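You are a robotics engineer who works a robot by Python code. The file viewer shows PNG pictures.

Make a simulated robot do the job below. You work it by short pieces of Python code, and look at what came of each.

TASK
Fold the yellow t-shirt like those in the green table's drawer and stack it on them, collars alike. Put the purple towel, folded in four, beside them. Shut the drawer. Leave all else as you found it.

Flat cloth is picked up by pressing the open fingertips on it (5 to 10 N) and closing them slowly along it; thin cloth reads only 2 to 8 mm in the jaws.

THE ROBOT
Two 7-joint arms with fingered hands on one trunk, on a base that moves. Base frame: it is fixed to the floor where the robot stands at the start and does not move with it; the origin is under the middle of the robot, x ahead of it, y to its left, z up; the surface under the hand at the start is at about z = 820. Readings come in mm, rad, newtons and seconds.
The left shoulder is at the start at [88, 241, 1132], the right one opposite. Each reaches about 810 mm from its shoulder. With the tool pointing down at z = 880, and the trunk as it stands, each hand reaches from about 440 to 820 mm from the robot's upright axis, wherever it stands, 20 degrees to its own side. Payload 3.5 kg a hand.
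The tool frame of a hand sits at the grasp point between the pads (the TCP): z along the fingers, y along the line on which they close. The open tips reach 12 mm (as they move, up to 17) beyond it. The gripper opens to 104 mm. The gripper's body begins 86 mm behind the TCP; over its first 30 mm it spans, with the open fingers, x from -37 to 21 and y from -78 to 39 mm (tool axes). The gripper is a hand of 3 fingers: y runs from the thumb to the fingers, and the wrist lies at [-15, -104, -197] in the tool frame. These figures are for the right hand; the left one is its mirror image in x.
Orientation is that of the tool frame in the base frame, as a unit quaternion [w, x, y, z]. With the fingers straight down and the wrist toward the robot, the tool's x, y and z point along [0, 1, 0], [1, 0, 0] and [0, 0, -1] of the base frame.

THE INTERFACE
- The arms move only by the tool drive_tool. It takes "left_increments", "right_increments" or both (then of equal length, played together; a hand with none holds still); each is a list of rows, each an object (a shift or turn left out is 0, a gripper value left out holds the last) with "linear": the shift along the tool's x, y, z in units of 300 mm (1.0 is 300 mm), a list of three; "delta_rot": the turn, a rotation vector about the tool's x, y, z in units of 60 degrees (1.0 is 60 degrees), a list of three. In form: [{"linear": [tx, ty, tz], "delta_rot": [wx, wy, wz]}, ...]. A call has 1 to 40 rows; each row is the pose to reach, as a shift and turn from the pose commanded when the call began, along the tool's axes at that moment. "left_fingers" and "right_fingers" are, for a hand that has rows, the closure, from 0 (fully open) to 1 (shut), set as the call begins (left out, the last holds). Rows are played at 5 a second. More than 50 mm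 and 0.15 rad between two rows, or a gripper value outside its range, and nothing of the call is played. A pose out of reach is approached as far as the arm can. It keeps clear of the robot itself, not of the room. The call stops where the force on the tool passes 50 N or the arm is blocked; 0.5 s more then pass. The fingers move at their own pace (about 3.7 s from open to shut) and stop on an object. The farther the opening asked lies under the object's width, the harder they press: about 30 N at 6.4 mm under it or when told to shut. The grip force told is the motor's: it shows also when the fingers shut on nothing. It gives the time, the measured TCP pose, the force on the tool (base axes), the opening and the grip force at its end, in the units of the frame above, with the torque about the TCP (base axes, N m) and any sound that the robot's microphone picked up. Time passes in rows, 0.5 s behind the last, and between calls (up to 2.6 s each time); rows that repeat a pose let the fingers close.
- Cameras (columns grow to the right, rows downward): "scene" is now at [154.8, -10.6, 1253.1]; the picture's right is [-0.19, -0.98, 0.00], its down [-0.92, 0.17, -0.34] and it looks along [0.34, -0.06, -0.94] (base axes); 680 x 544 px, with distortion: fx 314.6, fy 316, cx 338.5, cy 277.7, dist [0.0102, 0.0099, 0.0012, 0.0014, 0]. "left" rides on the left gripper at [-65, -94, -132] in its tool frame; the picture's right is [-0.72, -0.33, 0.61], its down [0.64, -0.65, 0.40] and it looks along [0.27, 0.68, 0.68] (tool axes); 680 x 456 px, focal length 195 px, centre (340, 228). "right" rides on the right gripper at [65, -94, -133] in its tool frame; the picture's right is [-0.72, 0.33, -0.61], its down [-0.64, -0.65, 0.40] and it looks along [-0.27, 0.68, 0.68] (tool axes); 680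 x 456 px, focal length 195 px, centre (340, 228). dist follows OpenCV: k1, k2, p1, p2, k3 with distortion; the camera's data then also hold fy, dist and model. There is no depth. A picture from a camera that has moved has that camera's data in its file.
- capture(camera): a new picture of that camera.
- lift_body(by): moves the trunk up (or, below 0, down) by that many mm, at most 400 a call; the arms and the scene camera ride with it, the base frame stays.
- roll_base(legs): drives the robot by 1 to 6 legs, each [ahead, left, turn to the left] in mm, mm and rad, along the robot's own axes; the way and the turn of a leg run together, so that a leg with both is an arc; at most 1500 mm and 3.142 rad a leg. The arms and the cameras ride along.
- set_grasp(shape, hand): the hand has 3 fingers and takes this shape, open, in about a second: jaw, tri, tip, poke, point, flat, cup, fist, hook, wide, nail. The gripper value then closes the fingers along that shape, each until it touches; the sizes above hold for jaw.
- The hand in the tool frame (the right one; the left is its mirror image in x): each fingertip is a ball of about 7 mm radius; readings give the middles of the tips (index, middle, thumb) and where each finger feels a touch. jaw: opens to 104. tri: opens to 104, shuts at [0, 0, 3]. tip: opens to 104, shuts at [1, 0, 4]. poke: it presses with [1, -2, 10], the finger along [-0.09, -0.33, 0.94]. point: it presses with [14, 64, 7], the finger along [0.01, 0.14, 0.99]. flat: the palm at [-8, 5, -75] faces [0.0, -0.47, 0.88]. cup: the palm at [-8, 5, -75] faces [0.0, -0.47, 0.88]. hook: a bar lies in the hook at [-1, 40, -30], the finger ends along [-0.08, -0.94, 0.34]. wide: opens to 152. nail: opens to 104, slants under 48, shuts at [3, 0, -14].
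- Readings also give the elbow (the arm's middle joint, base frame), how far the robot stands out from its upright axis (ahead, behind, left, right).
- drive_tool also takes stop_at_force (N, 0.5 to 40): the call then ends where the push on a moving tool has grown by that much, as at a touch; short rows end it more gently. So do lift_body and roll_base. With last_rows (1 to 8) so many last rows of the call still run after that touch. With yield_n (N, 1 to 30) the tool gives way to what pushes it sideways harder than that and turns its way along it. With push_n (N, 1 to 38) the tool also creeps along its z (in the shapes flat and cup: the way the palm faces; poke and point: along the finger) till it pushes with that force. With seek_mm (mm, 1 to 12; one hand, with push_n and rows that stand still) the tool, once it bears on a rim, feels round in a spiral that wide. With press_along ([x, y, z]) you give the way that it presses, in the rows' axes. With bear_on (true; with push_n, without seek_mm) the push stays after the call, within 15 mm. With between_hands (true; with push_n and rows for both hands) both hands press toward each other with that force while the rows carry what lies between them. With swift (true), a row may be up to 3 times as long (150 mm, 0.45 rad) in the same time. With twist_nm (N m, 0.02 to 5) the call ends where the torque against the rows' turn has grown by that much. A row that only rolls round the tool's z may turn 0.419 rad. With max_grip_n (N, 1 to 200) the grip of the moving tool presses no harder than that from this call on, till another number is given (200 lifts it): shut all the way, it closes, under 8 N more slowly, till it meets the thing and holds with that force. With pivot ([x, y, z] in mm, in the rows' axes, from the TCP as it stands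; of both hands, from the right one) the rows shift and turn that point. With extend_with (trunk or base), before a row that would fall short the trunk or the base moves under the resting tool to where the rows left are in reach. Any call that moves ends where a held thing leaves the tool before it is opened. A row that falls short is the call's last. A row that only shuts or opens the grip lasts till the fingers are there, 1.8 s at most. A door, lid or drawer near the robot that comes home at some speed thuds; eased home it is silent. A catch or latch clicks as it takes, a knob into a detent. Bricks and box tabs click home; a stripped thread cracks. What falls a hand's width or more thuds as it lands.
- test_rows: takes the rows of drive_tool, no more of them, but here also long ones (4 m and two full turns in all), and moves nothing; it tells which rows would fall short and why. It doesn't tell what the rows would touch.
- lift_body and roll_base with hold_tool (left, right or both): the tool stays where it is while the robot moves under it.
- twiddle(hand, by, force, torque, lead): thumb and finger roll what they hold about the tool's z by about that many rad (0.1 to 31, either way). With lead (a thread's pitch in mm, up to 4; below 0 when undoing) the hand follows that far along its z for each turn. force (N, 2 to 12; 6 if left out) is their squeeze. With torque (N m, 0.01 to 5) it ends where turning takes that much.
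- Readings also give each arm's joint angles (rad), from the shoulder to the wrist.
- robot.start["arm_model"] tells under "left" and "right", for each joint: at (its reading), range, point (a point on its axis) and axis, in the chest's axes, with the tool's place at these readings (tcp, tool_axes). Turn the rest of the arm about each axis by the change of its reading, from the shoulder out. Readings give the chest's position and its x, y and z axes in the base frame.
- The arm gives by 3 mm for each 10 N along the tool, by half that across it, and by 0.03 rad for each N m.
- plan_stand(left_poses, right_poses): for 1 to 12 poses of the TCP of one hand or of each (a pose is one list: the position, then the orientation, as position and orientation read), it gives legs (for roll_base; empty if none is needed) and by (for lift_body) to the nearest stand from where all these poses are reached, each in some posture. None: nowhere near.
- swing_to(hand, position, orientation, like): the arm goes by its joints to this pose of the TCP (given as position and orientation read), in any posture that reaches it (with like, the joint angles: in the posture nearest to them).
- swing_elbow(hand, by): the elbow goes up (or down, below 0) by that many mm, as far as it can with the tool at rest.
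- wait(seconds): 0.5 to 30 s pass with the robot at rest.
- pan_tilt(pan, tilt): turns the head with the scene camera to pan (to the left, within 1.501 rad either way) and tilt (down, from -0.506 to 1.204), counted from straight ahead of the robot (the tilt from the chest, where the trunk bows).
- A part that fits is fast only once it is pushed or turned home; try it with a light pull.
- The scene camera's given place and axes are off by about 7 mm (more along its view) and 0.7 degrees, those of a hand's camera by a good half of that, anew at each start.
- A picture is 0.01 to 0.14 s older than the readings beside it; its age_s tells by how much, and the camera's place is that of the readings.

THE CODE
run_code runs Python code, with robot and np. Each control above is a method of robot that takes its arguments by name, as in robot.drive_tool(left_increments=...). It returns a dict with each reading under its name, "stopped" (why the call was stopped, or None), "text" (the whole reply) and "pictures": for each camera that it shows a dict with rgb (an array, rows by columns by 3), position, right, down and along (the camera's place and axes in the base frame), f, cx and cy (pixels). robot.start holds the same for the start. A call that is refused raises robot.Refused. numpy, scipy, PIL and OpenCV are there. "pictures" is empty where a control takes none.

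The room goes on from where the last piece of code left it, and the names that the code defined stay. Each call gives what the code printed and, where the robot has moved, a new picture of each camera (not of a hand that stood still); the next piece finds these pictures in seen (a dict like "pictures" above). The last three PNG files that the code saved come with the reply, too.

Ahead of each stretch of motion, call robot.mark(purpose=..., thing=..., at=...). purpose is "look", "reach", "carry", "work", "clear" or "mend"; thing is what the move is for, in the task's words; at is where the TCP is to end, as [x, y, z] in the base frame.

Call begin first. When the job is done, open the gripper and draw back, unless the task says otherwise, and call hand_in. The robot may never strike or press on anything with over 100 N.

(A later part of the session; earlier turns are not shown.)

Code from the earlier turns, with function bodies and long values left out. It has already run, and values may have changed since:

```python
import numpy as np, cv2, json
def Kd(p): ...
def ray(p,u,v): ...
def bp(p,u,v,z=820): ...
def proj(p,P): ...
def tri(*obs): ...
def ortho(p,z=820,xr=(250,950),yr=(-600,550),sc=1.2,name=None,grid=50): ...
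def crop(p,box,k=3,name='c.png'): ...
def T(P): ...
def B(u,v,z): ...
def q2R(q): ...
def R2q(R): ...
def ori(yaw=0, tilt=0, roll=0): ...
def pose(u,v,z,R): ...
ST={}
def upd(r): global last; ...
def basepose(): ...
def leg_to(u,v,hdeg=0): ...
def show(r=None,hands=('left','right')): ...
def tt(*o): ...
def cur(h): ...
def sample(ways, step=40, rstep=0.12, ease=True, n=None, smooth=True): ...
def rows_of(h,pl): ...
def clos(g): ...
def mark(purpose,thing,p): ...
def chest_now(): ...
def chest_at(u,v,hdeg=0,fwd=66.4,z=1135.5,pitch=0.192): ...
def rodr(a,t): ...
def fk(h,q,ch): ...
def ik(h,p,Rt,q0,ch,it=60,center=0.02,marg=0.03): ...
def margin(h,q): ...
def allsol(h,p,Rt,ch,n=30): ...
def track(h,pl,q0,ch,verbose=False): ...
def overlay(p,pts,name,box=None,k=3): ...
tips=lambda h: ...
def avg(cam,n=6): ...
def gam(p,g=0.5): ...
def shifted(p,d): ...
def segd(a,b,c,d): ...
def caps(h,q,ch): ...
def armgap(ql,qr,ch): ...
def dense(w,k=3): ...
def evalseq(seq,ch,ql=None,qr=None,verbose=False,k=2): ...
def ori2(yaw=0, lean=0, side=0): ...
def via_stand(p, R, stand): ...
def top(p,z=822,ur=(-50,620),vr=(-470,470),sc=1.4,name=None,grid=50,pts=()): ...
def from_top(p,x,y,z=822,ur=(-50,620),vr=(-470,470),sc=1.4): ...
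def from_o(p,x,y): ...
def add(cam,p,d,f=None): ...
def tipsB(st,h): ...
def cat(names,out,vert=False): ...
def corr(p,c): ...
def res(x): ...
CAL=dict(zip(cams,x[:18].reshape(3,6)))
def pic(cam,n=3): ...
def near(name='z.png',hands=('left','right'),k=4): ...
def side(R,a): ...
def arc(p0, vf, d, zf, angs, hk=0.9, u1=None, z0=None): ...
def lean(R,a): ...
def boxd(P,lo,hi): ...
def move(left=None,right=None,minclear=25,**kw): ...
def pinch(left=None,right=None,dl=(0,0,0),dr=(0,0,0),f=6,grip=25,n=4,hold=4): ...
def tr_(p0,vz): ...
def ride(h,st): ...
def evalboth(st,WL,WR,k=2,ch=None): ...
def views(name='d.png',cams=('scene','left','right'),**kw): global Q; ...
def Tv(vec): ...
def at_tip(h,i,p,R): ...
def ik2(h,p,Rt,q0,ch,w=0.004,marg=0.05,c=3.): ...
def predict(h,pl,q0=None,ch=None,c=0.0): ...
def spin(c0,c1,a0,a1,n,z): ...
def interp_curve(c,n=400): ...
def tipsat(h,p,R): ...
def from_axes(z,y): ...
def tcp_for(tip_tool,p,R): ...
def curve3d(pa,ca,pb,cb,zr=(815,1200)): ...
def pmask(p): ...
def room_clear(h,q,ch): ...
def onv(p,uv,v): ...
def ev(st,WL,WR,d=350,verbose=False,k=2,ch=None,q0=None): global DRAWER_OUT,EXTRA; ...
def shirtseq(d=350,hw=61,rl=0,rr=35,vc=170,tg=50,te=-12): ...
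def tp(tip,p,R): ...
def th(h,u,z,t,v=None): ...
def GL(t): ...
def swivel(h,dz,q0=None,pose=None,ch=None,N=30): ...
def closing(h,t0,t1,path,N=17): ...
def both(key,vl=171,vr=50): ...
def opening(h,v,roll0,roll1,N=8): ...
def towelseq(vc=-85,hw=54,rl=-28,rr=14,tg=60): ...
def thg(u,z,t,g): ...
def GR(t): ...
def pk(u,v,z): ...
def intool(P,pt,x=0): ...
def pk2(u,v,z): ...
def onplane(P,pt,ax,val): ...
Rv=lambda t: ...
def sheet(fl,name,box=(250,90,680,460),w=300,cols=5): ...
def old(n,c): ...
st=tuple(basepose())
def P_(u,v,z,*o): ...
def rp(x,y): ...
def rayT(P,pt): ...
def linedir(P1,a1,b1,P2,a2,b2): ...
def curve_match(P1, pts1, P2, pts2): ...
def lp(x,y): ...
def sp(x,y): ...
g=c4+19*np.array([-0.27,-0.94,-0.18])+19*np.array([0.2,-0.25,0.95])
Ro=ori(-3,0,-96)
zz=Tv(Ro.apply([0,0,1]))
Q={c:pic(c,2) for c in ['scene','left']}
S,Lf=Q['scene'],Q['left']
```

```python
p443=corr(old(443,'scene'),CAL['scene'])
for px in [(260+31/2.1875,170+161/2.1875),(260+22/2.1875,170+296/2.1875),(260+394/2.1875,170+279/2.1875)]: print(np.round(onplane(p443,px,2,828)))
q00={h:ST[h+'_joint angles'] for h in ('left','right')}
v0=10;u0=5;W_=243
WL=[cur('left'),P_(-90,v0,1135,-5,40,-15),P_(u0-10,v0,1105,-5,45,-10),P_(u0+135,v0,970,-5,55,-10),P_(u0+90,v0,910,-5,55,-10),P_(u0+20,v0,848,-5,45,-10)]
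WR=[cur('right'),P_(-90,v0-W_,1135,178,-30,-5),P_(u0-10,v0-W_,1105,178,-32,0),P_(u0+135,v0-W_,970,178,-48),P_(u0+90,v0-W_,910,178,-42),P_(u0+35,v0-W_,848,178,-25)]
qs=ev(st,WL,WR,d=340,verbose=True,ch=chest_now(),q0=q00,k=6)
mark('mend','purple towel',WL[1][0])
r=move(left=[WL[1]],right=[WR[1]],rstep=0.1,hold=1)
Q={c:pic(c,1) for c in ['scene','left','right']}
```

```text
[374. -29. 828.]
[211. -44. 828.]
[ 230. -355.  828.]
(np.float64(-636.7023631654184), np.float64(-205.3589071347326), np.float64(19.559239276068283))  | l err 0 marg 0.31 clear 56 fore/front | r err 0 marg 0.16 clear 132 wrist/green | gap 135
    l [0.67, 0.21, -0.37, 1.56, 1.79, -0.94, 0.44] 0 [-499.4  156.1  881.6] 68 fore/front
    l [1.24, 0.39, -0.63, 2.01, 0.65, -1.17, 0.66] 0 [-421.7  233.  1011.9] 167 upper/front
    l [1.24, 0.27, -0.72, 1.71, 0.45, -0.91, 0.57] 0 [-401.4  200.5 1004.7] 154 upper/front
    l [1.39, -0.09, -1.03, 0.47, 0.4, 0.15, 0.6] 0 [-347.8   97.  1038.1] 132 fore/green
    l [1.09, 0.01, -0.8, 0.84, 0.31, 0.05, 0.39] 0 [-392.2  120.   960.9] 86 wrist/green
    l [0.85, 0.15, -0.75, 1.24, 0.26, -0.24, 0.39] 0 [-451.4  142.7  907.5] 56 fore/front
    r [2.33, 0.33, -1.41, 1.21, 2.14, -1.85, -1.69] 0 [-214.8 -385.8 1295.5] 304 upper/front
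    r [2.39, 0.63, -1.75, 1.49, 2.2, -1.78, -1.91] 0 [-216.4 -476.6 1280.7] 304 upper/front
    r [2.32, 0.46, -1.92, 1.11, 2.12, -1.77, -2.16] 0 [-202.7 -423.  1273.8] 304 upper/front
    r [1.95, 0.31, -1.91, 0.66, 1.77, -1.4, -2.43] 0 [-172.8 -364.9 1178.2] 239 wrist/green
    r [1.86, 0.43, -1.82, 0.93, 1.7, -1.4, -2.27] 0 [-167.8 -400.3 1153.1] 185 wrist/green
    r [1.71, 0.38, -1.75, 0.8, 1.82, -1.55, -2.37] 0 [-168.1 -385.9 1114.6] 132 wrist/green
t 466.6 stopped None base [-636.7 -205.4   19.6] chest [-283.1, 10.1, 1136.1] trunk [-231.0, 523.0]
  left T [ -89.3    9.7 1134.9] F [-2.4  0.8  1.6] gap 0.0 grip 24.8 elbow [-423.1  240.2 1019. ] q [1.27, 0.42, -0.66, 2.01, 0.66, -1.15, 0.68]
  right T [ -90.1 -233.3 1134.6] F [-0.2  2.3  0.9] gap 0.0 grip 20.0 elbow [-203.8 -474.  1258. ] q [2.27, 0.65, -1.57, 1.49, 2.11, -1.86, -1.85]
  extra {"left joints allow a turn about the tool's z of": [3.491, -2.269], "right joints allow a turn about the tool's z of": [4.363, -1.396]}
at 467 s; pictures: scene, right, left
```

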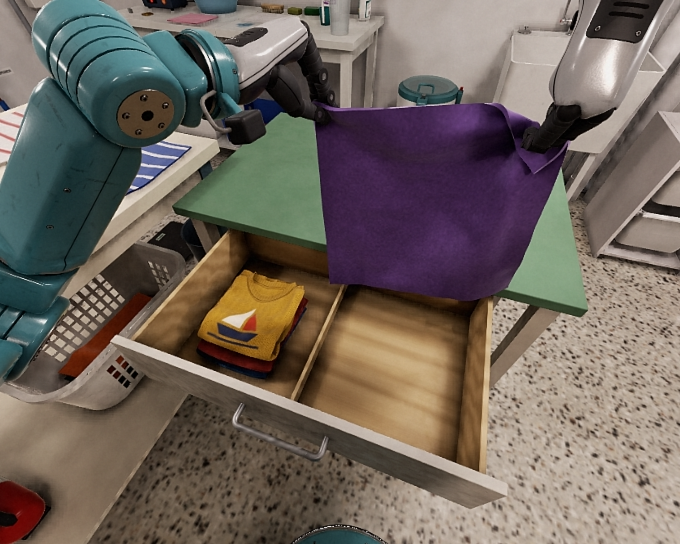

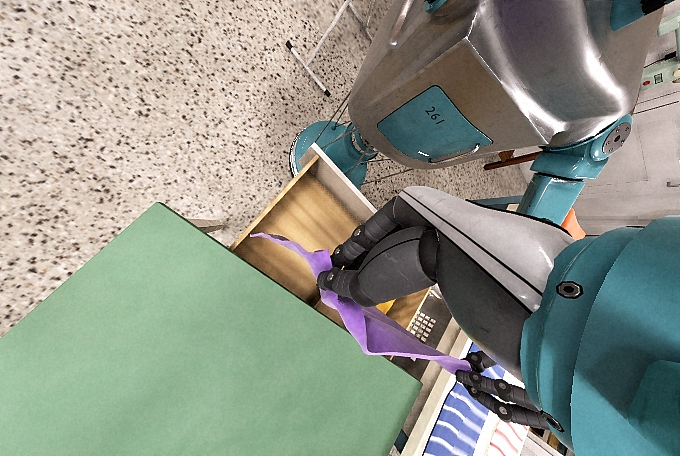

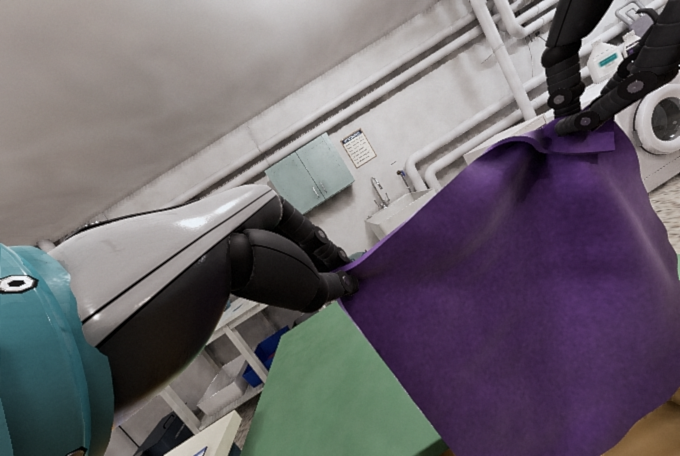

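```python
Q={c:pic(c,2) for c in ['scene','left','right']};S,Lf,Rr=Q['scene'],Q['left'],Q['right']
crop(gam(S,.55),(290,70,600,320),4,'a.png')
crop(gam(Rr,.7),(230,210,500,400),4,'b.png')
crop(gam(Lf,.55),(300,90,680,456),3,'c.png')
```

```text
at 468 s; pictures: a.png, b.png, c.png
```

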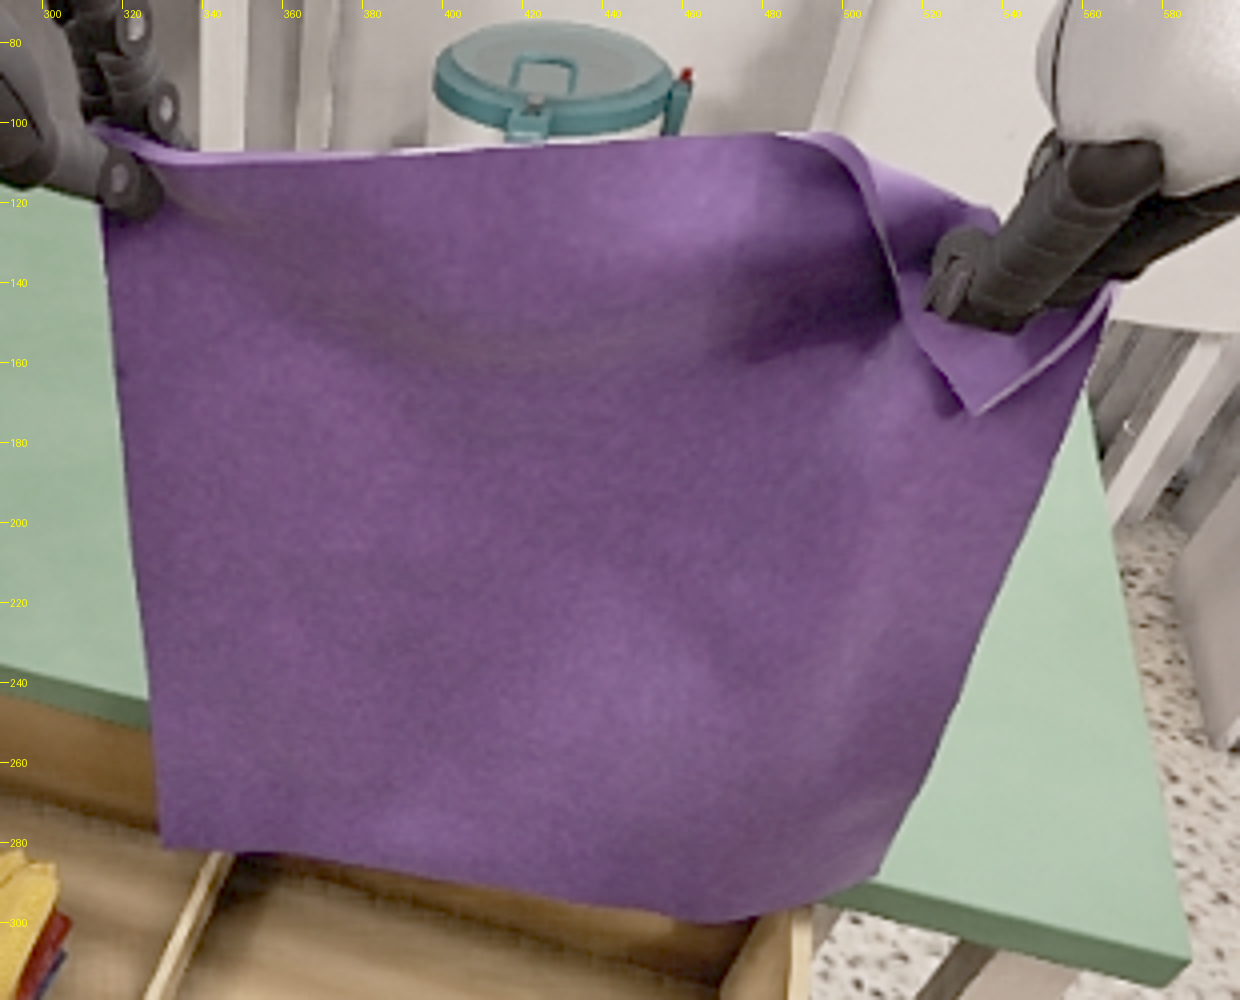

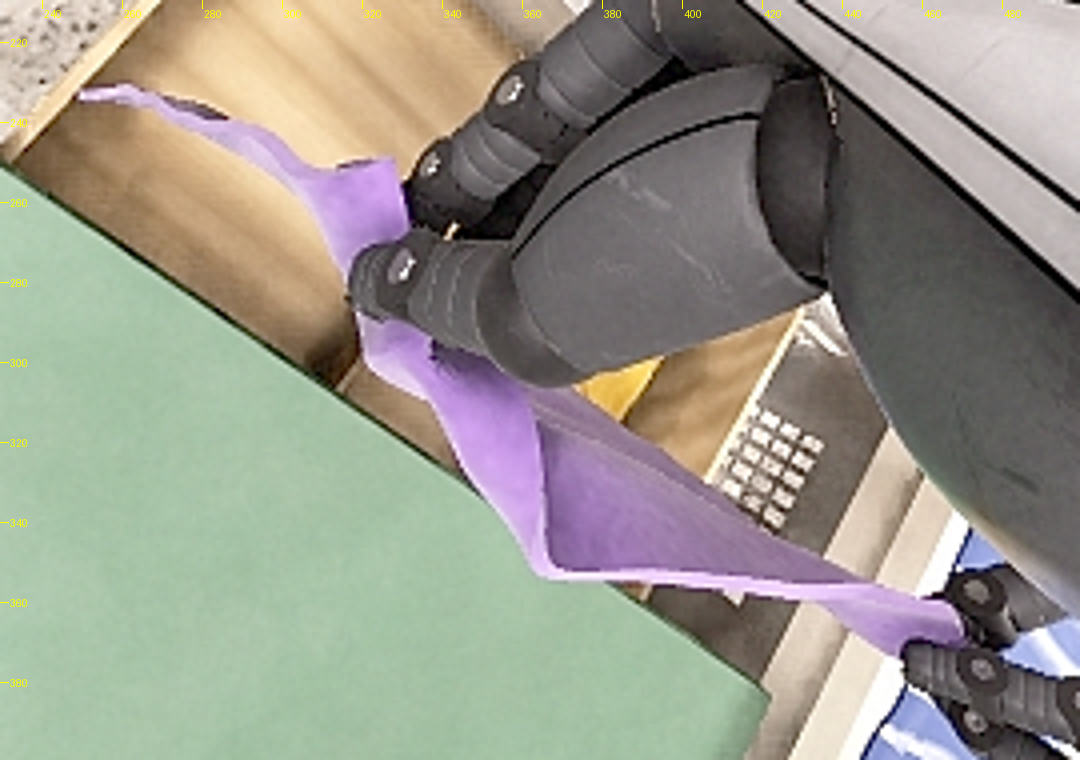

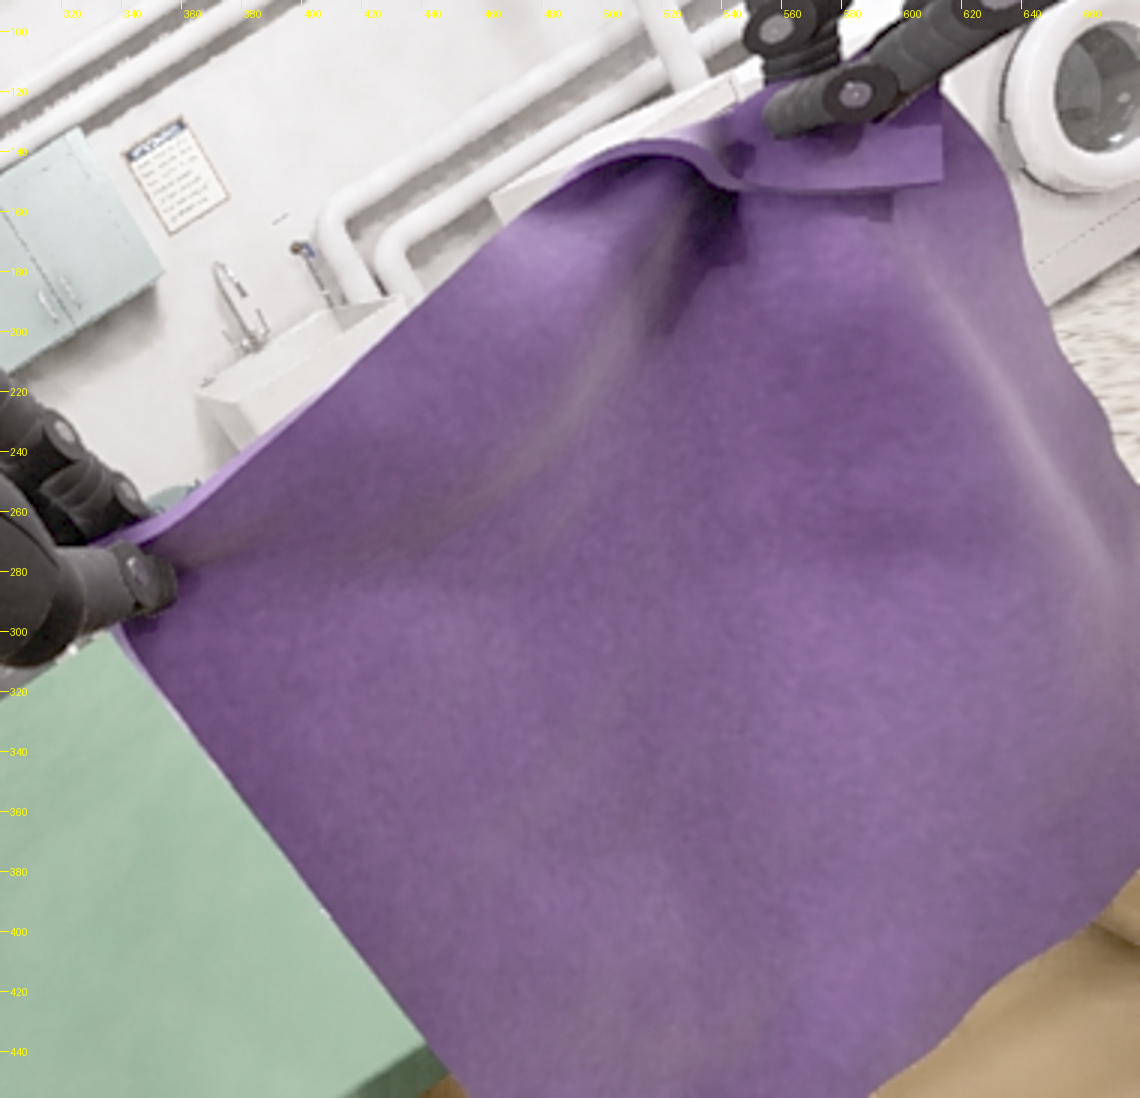

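```python
def sp(x,y): return (290+x/4-.5,70+y/4-.5)
def rp(x,y): return (230+x/4-.5,210+y/4-.5)
def lp(x,y): return (300+x/3-.5,90+y/3-.5)
print('BR');tt((S,*sp(877,875)),(Rr,*rp(78,95)))
print('TRtip');tt((S,*sp(976,415)),(Lf,*lp(942,180)))
print('TLtip');tt((S,*sp(93,125)),(Rr,*rp(958,605)))
print('kink');tt((S,*sp(835,138)),(Rr,*rp(545,572)),(Lf,*lp(650,145)))
print('ridge right end');tt((S,*sp(1115,287)),(Rr,*rp(390,162)))
for u in (-100,-90,-80,-70): print(np.round(onplane(S,sp(161,848),0,u)))
print(tipsat('left',*cur('left')),tipsat('right',*cur('right')))
```

```text
BR
[ -58.5 -300.3  878.7] [0.2, 0.2]
TRtip
[ -92.6 -243.1 1098.2] [0.6, 0.6]
TLtip
[-106.2   14.  1139.5] [8.0, 8.0]
kink
[ -60.4 -186.9 1153.7] [2.7, 13.9, 13.5]
ridge right end
[ -97.1 -255.  1138.8] [2.2, 2.2]
[-100.    6.  820.]
[-90.  10. 807.]
[-80.  14. 794.]
[-70.  18. 782.]
[array([ -87.3,    2.5, 1134.5]), array([ -87. ,   19.1, 1128.4]), array([ -94.1,    8.6, 1125.6])] [array([ -89.3, -238.9, 1129.9]), array([ -85.6, -223.7, 1137.4]), array([ -75.7, -238.5, 1138.3])]
at 468 s; pictures: none, as the robot has not moved
```

```python
q00={h:ST[h+'_joint angles'] for h in ('left','right')}
vl,vr=10,-238
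WL=[cur('left'),P_(-30,vl,1120,-5,42,-12),P_(50,vl,1115,-5,48,-10),P_(100,vl,1060,-5,55,-10),P_(142,vl,1000,-5,58,-10),P_(125,vl,945,-5,58,-10),P_(70,vl,885,-5,54,-10),P_(20,vl,856,-5,48,-10),P_(20,vl,848,-5,48,-10)]
WR=[cur('right'),P_(-30,vr,1066,178,-30,-3),P_(50,vr,1061,178,-38),P_(100,vr,1006,178,-44),P_(145,vr,950,178,-50),P_(145,vr,905,178,-50),P_(100,vr,880,178,-38),P_(52,vr,868,178,-26),P_(66,vr,843,178,-28)]
qs=ev(st,WL,WR,d=340,verbose=True,ch=chest_now(),q0=q00,k=4)
move(left=WL[1:5],right=WR[1:5],test=True,step=28)
```

```text
(np.float64(-636.7023631654184), np.float64(-205.3589071347326), np.float64(19.559239276068283))  | l err 0 marg 0.33 clear 46 fore/front | r err 0 marg 0.18 clear 126 wrist/green | gap 178
    l [1.27, 0.42, -0.66, 2.01, 0.66, -1.15, 0.69] 0 [-422.9  240.2 1019.3] 175 upper/front
    l [1.29, 0.33, -0.73, 1.79, 0.56, -1.0, 0.62] 0 [-404.6  217.8 1019.6] 169 upper/front
    l [1.35, 0.19, -0.78, 1.43, 0.48, -0.71, 0.53] 0 [-378.3  182.9 1030.2] 174 upper/front
    l [1.29, 0.09, -0.81, 1.12, 0.37, -0.32, 0.49] 0 [-371.9  151.7 1012.3] 155 upper/front
    l [1.39, -0.08, -0.96, 0.55, 0.4, 0.13, 0.54] 0 [-348.4  103.9 1038.1] 149 fore/green
    l [1.26, -0.06, -0.89, 0.59, 0.39, 0.19, 0.43] 0 [-362.8  104.2 1002.7] 104 cam/green
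    l [0.97, 0.06, -0.75, 0.99, 0.33, 0.0, 0.31] 0 [-416.4  125.8  932.3] 74 fore/front
    l [0.8, 0.14, -0.69, 1.28, 0.28, -0.21, 0.31] 0 [-460.3  138.   897.7] 50 fore/front
    l [0.8, 0.14, -0.7, 1.26, 0.28, -0.18, 0.31] 0 [-460.7  136.9  897.1] 46 fore/front
    r [2.31, 0.64, -1.64, 1.49, 2.14, -1.83, -1.87] 0 [-208.5 -475.8 1266.1] 303 upper/front
    r [2.24, 0.6, -1.83, 1.35, 2.08, -1.7, -2.06] 0 [-196.2 -460.3 1248. ] 303 upper/front
    r [2.19, 0.45, -1.89, 1.02, 1.95, -1.66, -2.24] 0 [-187.9 -414.4 1242.2] 303 upper/front
    r [2.05, 0.42, -1.89, 0.91, 1.81, -1.5, -2.31] 0 [-176.2 -399.7 1206.5] 279 wrist/green
    r [1.9, 0.35, -1.85, 0.73, 1.67, -1.35, -2.39] 0 [-169.6 -377.7 1164.6] 216 wrist/green
    r [1.8, 0.36, -1.8, 0.74, 1.6, -1.29, -2.37] 0 [-167.9 -378.2 1138.1] 171 wrist/green
    r [1.76, 0.37, -1.73, 0.74, 1.68, -1.45, -2.4] 0 [-167.7 -380.1 1126.9] 158 wrist/green
    r [1.73, 0.38, -1.7, 0.76, 1.79, -1.6, -2.4] 0 [-167.7 -383.5 1120.6] 152 wrist/green
    r [1.69, 0.33, -1.71, 0.64, 1.76, -1.54, -2.46] 0 [-169.9 -368.  1106.4] 126 wrist/green
  predict left clear 149 fore/green err 0 q [1.39, -0.07, -0.97, 0.55, 0.42, 0.13, 0.53] elbow [-348.3  104.  1038.4]
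  predict right clear 216 wrist/green err 0 q [1.9, 0.35, -1.85, 0.73, 1.68, -1.35, -2.39] elbow [-169.7 -377.5 1165.2]
TEST 13 rows: every row is in reach
left fingertips at the last pose, as now bent (base frame): [[448.0, -80.0, 1000.0], [455.0, -65.0, 994.0], [446.0, -72.0, 989.0]]
right fingertips at the last pose, as now bent (base frame): [[360.0, -310.0, 947.0], [368.0, -296.0, 953.0], [369.0, -313.0, 957.0]]
at 468 s; pictures: scene
```

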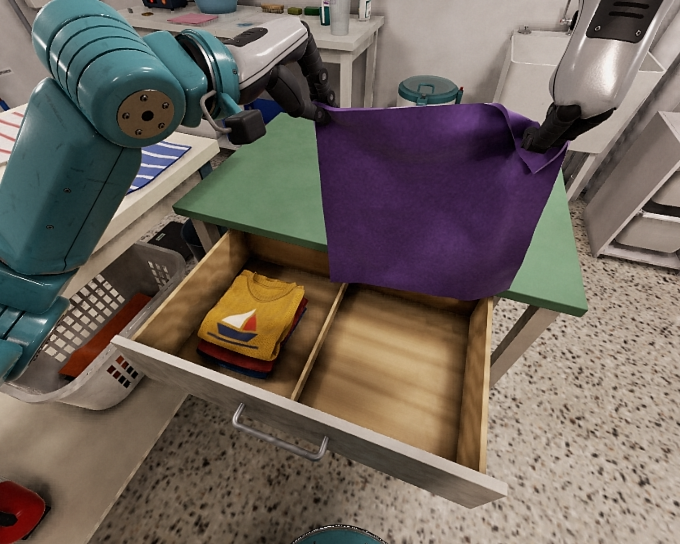

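```python
mark('mend','purple towel',WL[4][0])
r=move(left=WL[1:5],right=WR[1:5],step=25)
Q={c:pic(c,2) for c in ['scene','left','right']};S,Lf,Rr=Q['scene'],Q['left'],Q['right']
top(gam(S,.6),z=823,ur=(-60,260),vr=(-380,120),sc=2.4,name='a.png')
```

```text
t 471.8 stopped None base [-636.7 -205.4   19.6] chest [-283.6, 10.0, 1137.6] trunk [-231.0, 523.0]
  left T [141.5   9.1 999.4] F [-2.9  2.4  3. ] gap 0.0 grip 24.7 elbow [-348.2  104.2 1041. ] q [1.39, -0.07, -1.0, 0.54, 0.52, 0.14, 0.47]
  right T [ 144.4 -238.1  950. ] F [-0.1  2.8  1.2] gap 0.0 grip 20.2 elbow [-169.2 -378.8 1159. ] q [1.87, 0.36, -1.76, 0.74, 1.59, -1.38, -2.39]
  extra {"left joints allow a turn about the tool's z of": [0.175, 0.0], "right joints allow a turn about the tool's z of": [1.571, -1.222]}
at 472 s; pictures: scene, right, left, a.png
```

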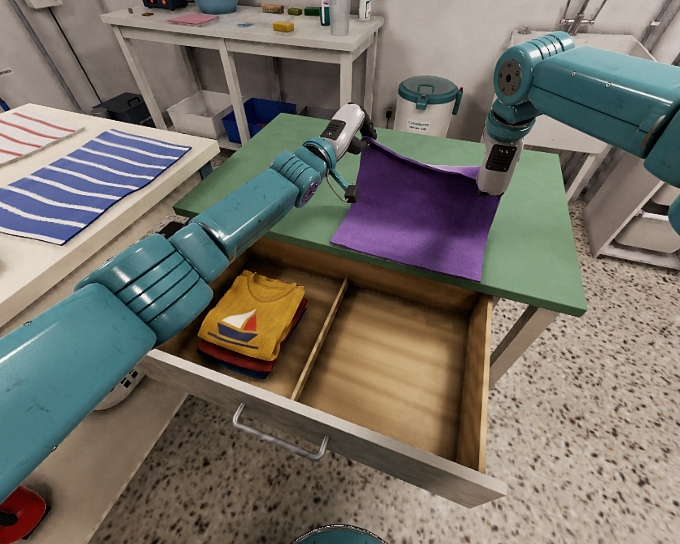

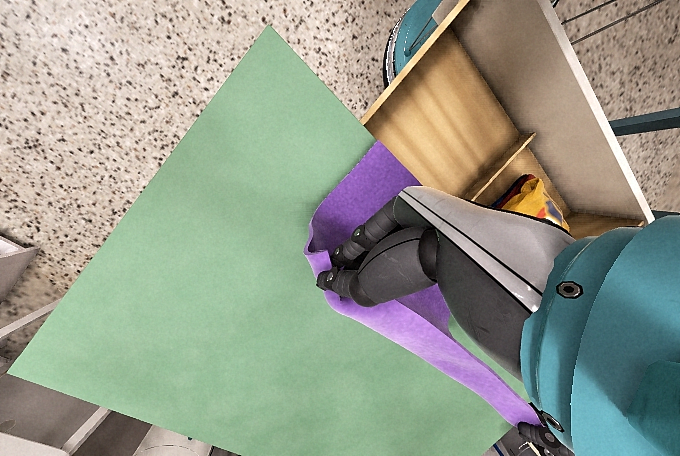

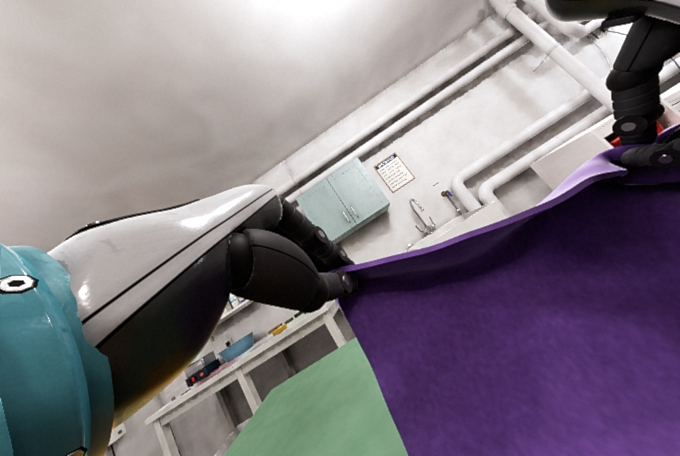

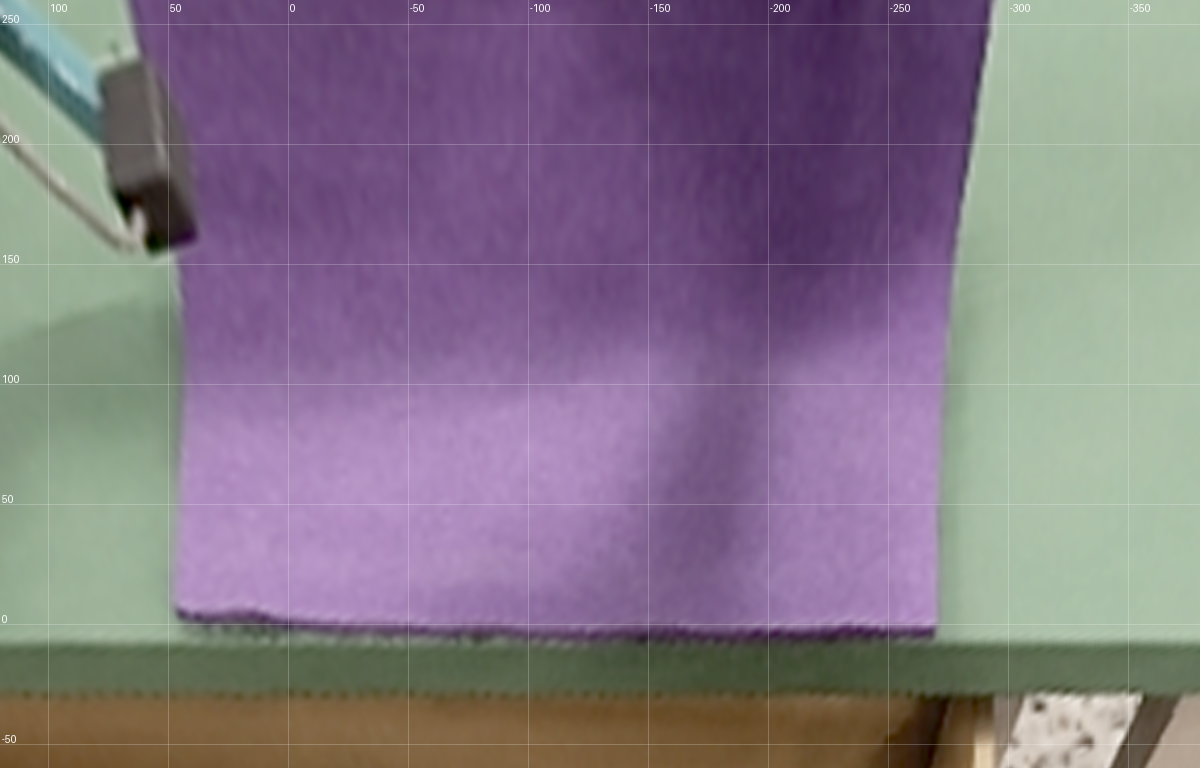

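```python
WL=[P_(128,13,945,-5,58,-10),P_(75,19,888,-5,54,-10),P_(24,23,858,-5,48,-10)]
WR=[P_(143,-239,908,178,-49),P_(98,-241,882,178,-37),P_(50,-242,866,178,-23)]
mark('mend','purple towel',WL[-1][0])
r=move(left=WL,right=WR,step=24)
Q={c:pic(c,2) for c in ['scene','left','right']};S,Lf,Rr=Q['scene'],Q['left'],Q['right']
crop(gam(S,.6),(300,170,530,300),5,'a.png')
crop(gam(Rr,.7),(240,170,440,340),5,'b.png')
crop(gam(Lf,.55),(290,90,680,400),3,'c.png')
```

```text
t 474.4 stopped None base [-636.7 -205.4   19.6] chest [-283.0, 10.0, 1135.8] trunk [-231.0, 523.0]
  left T [ 24.   23.1 858.1] F [-1.4 -1.4  3. ] gap 0.0 grip 24.9 elbow [-457.1  146.3  903. ] q [0.83, 0.16, -0.7, 1.26, 0.39, -0.19, 0.22]
  right T [  49.2 -239.8  866.1] F [-0.8  5.1 -0.4] gap 0.0 grip 19.9 elbow [-169.  -371.2 1118. ] q [1.73, 0.34, -1.72, 0.65, 1.83, -1.64, -2.46]
  extra {"left joints allow a turn about the tool's z of": [1.571, -0.349], "right joints allow a turn about the tool's z of": [1.745, -0.698]}
at 474 s; pictures: scene, right, left, a.png, b.png, c.png
```

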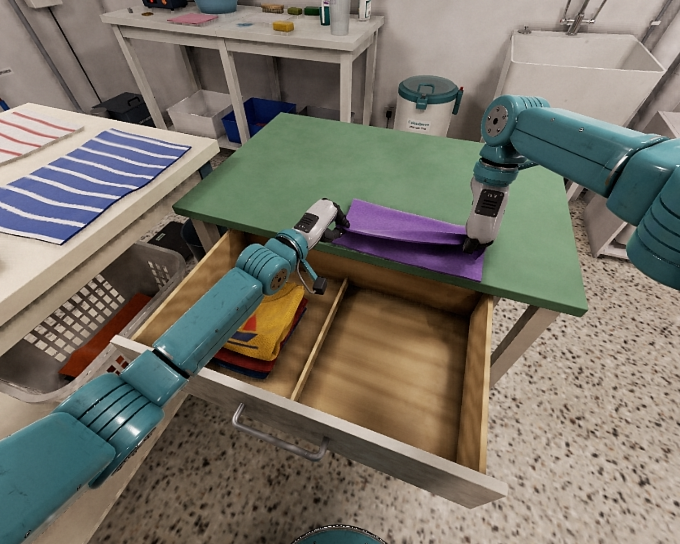

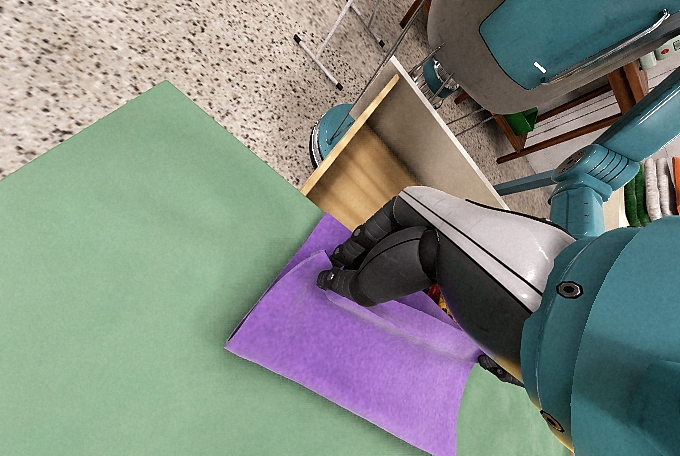

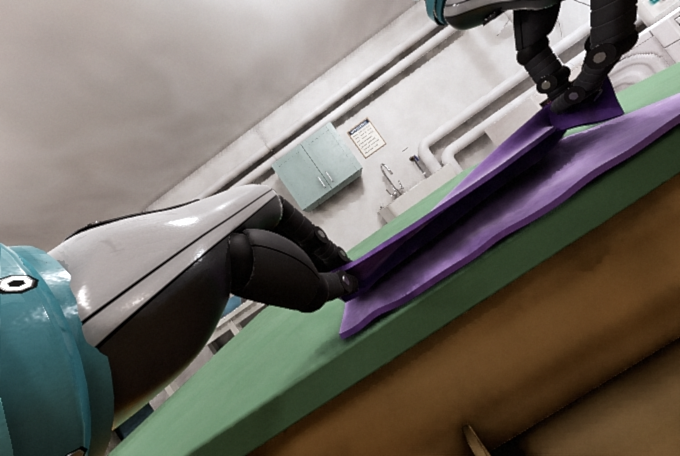

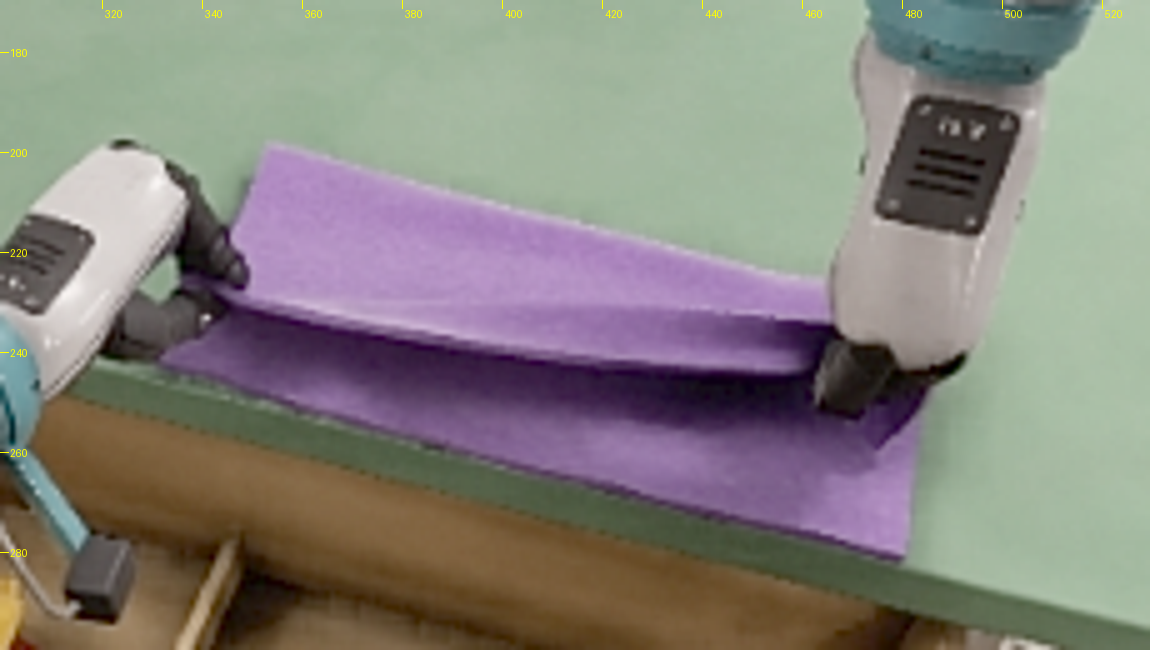

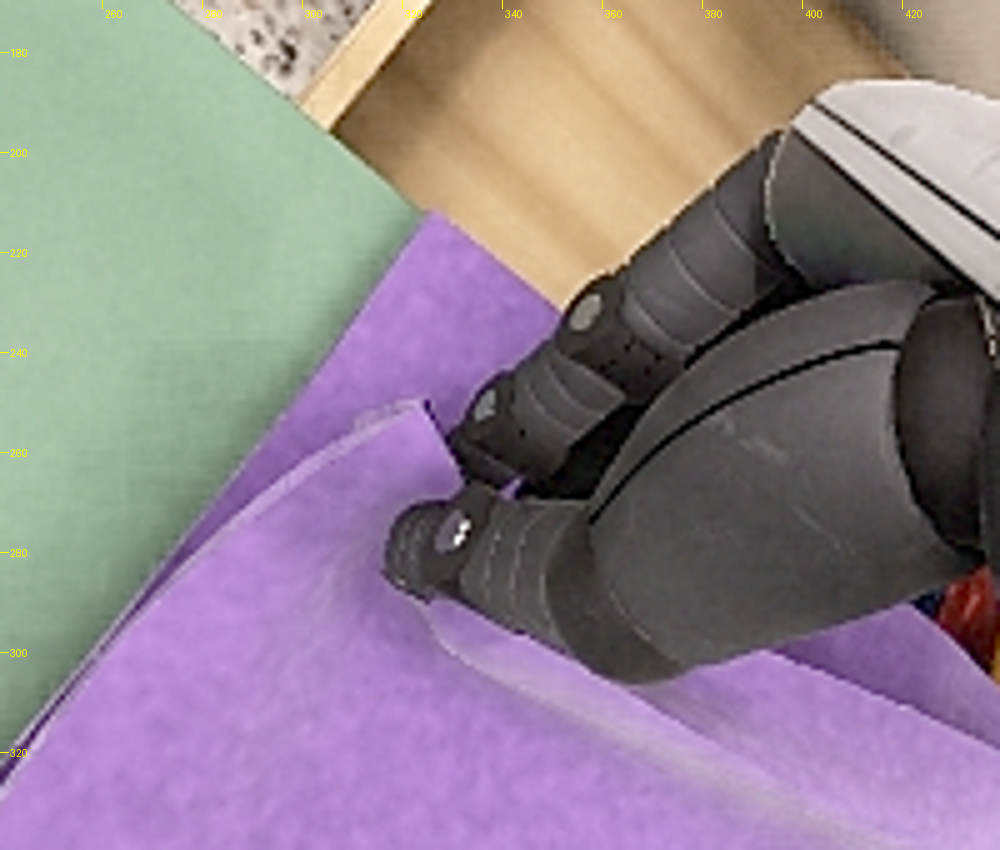

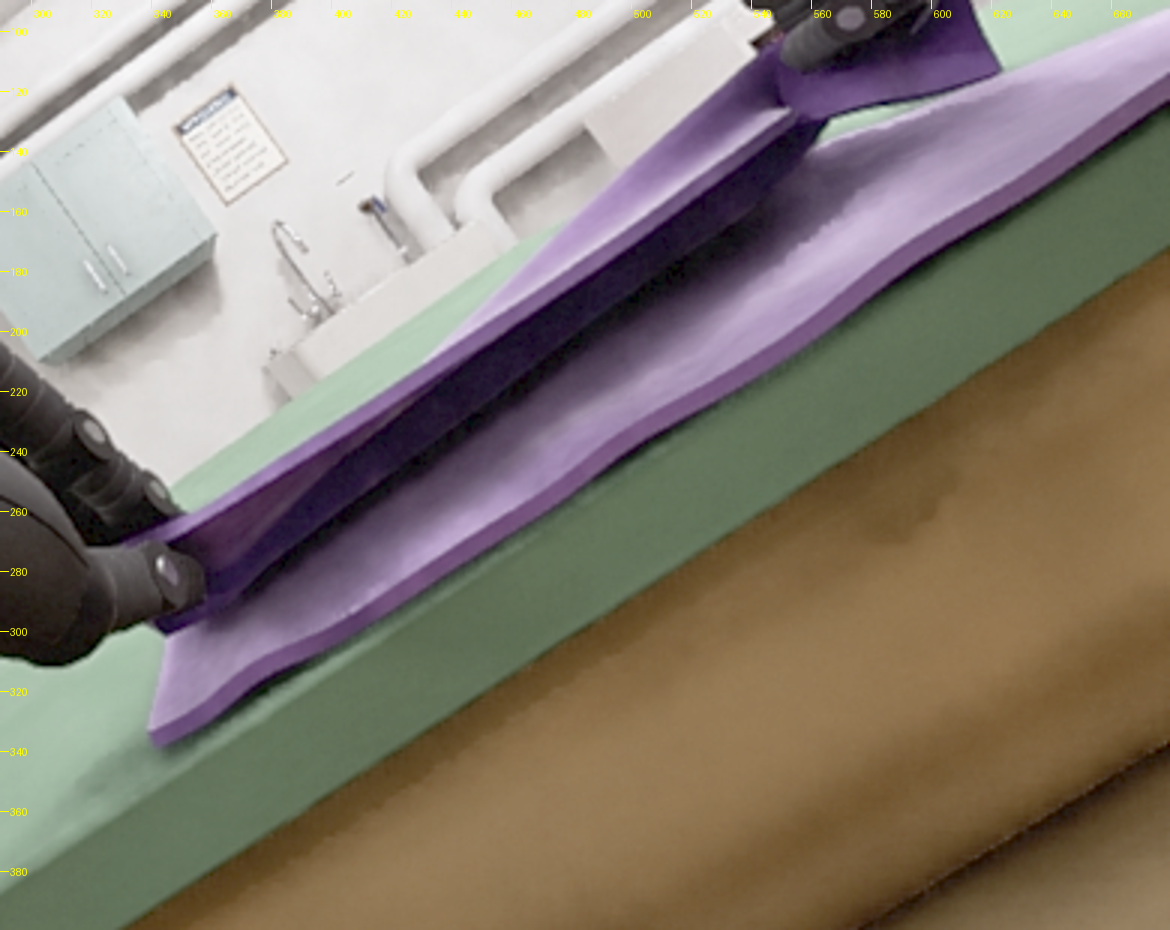

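```python
print('flap tip');tt((S,474.5,259.2),(Lf,622.5,112.5))
print('lower R');tt((S,480,280.3),(Rr,325.5,211.2))
print('lower L');tt((S,331,242),(Lf,340.5,335))
print('ridge end');tt((Rr,324,249.5),(Lf,604,78))
for z in (826,834): print('fold L',np.round(onplane(S,(352.5,198),2,z)),'fold R',np.round(onplane(Rr,(224.5,346),2,z)))
print('top L tip');tt((S,333,224),(Lf,325,271))
print(tipsat('left',*cur('left')),tipsat('right',*cur('right')))
top(gam(Rr,.7),z=828,ur=(-40,230),vr=(-330,100),sc=2.6,name='a.png')
crop(gam(Lf,.55),(510,40,660,170),7,'c.png')
```

```text
flap tip
[  44.5 -252.9  831.9] [0.4, 0.4]
lower R
[  -3.1 -269.4  825.2] [1.0, 1.0]
lower L
[  0.6  42.8 825.6] [1.5, 1.5]
ridge end
[  43.2 -258.6  865. ] [1.1, 1.1]
fold L [170.  48. 826.] fold R [ 151. -274.  826.]
fold L [159.  45. 834.] fold R [ 148. -275.  834.]
top L tip
[  9.8  34.4 869. ] [4.8, 4.8]
[array([ 27.6,  15.9, 858.2]), array([ 26.6,  32.9, 852.4]), array([ 20.1,  22.7, 849.6])] [array([  48.2, -246.6,  861.6]), array([  53.5, -229.8,  867.3]), array([  62.8, -245.2,  867.3])]
at 474 s; pictures: a.png, c.png
```

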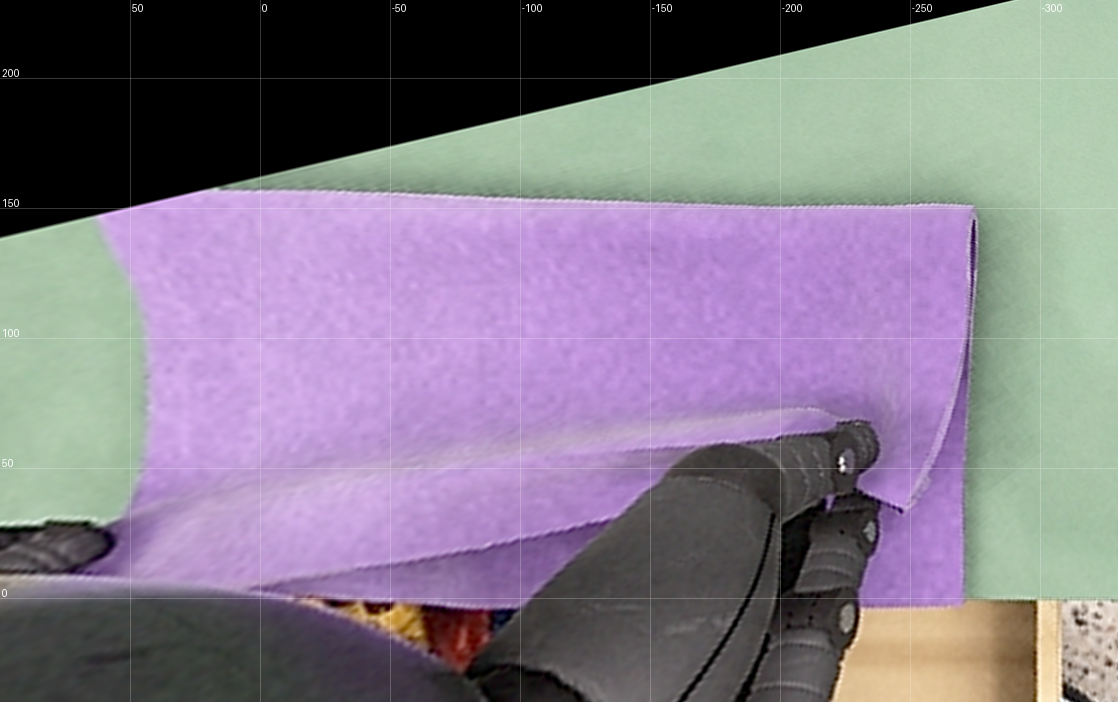

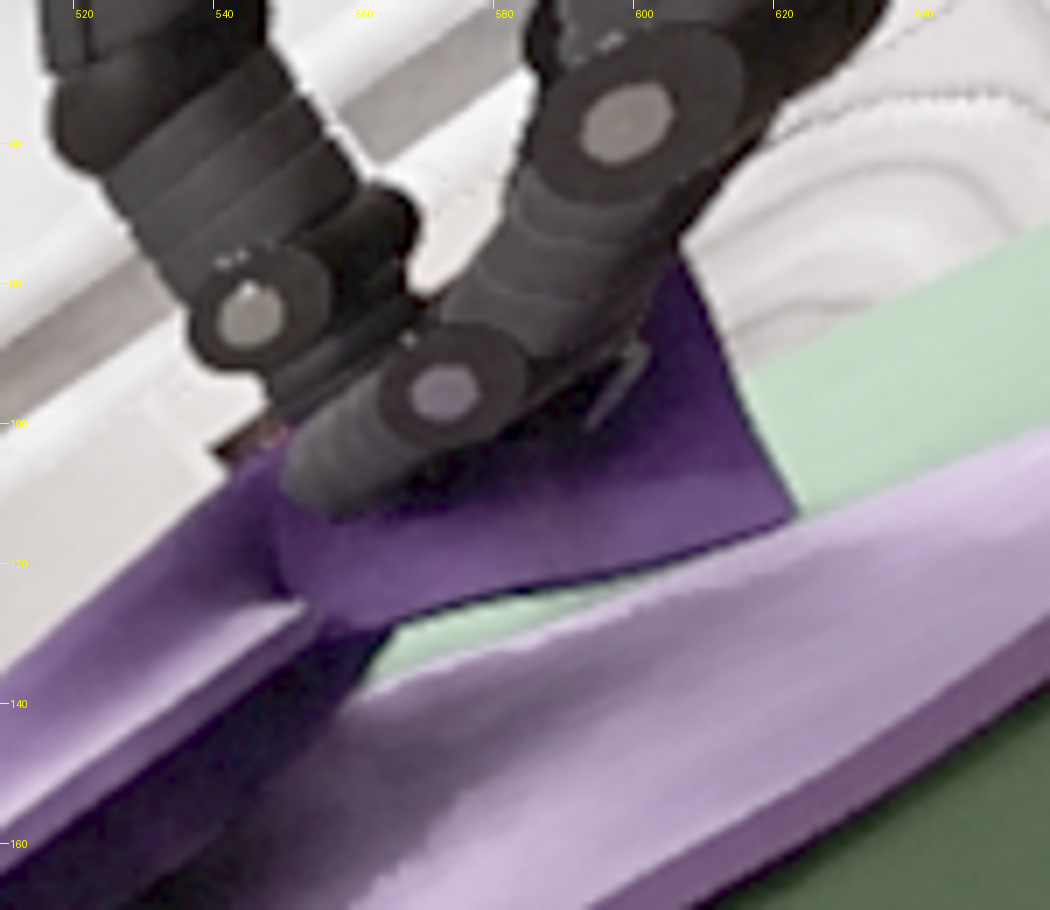

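```python
mark('mend','purple towel',(47,-238,880))
r=move(left=[((23,22,852),ori(-5,48,-10))],right=[((47,-238,874),ori(178,-22))],n=2,ease=False,quiet=True)
r=move(right=[((42,-241,886),ori(178,-22))],n=5,hold=2,ease=False,rf=clos(42))
Q={c:pic(c,2) for c in ['scene','left','right']};S,Lf,Rr=Q['scene'],Q['left'],Q['right']
crop(gam(S,.6),(300,170,530,300),5,'a.png')
top(gam(Rr,.7),z=828,ur=(-40,230),vr=(-330,100),sc=2.6,name='b.png')
crop(gam(Lf,.55),(290,40,680,400),3,'c.png')
```

```text
t 476.7 stopped None base [-636.7 -205.4   19.6] chest [-283.0, 10.0, 1135.8] trunk [-231.0, 523.0]
  right T [  42.8 -242.1  886.7] F [-0.3  1.5  0.4] gap 43.1 grip 0.0 elbow [-167.3 -378.1 1128. ] q [1.76, 0.36, -1.7, 0.7, 1.84, -1.69, -2.43]
  extra {'left_mean force': [-1.22, 2.66, 2.62], 'right_mean force': [0.31, 1.43, 0.49], "right joints allow a turn about the tool's z of": [1.745, -0.873]}
at 477 s; pictures: scene, right, left, a.png, b.png, c.png
```

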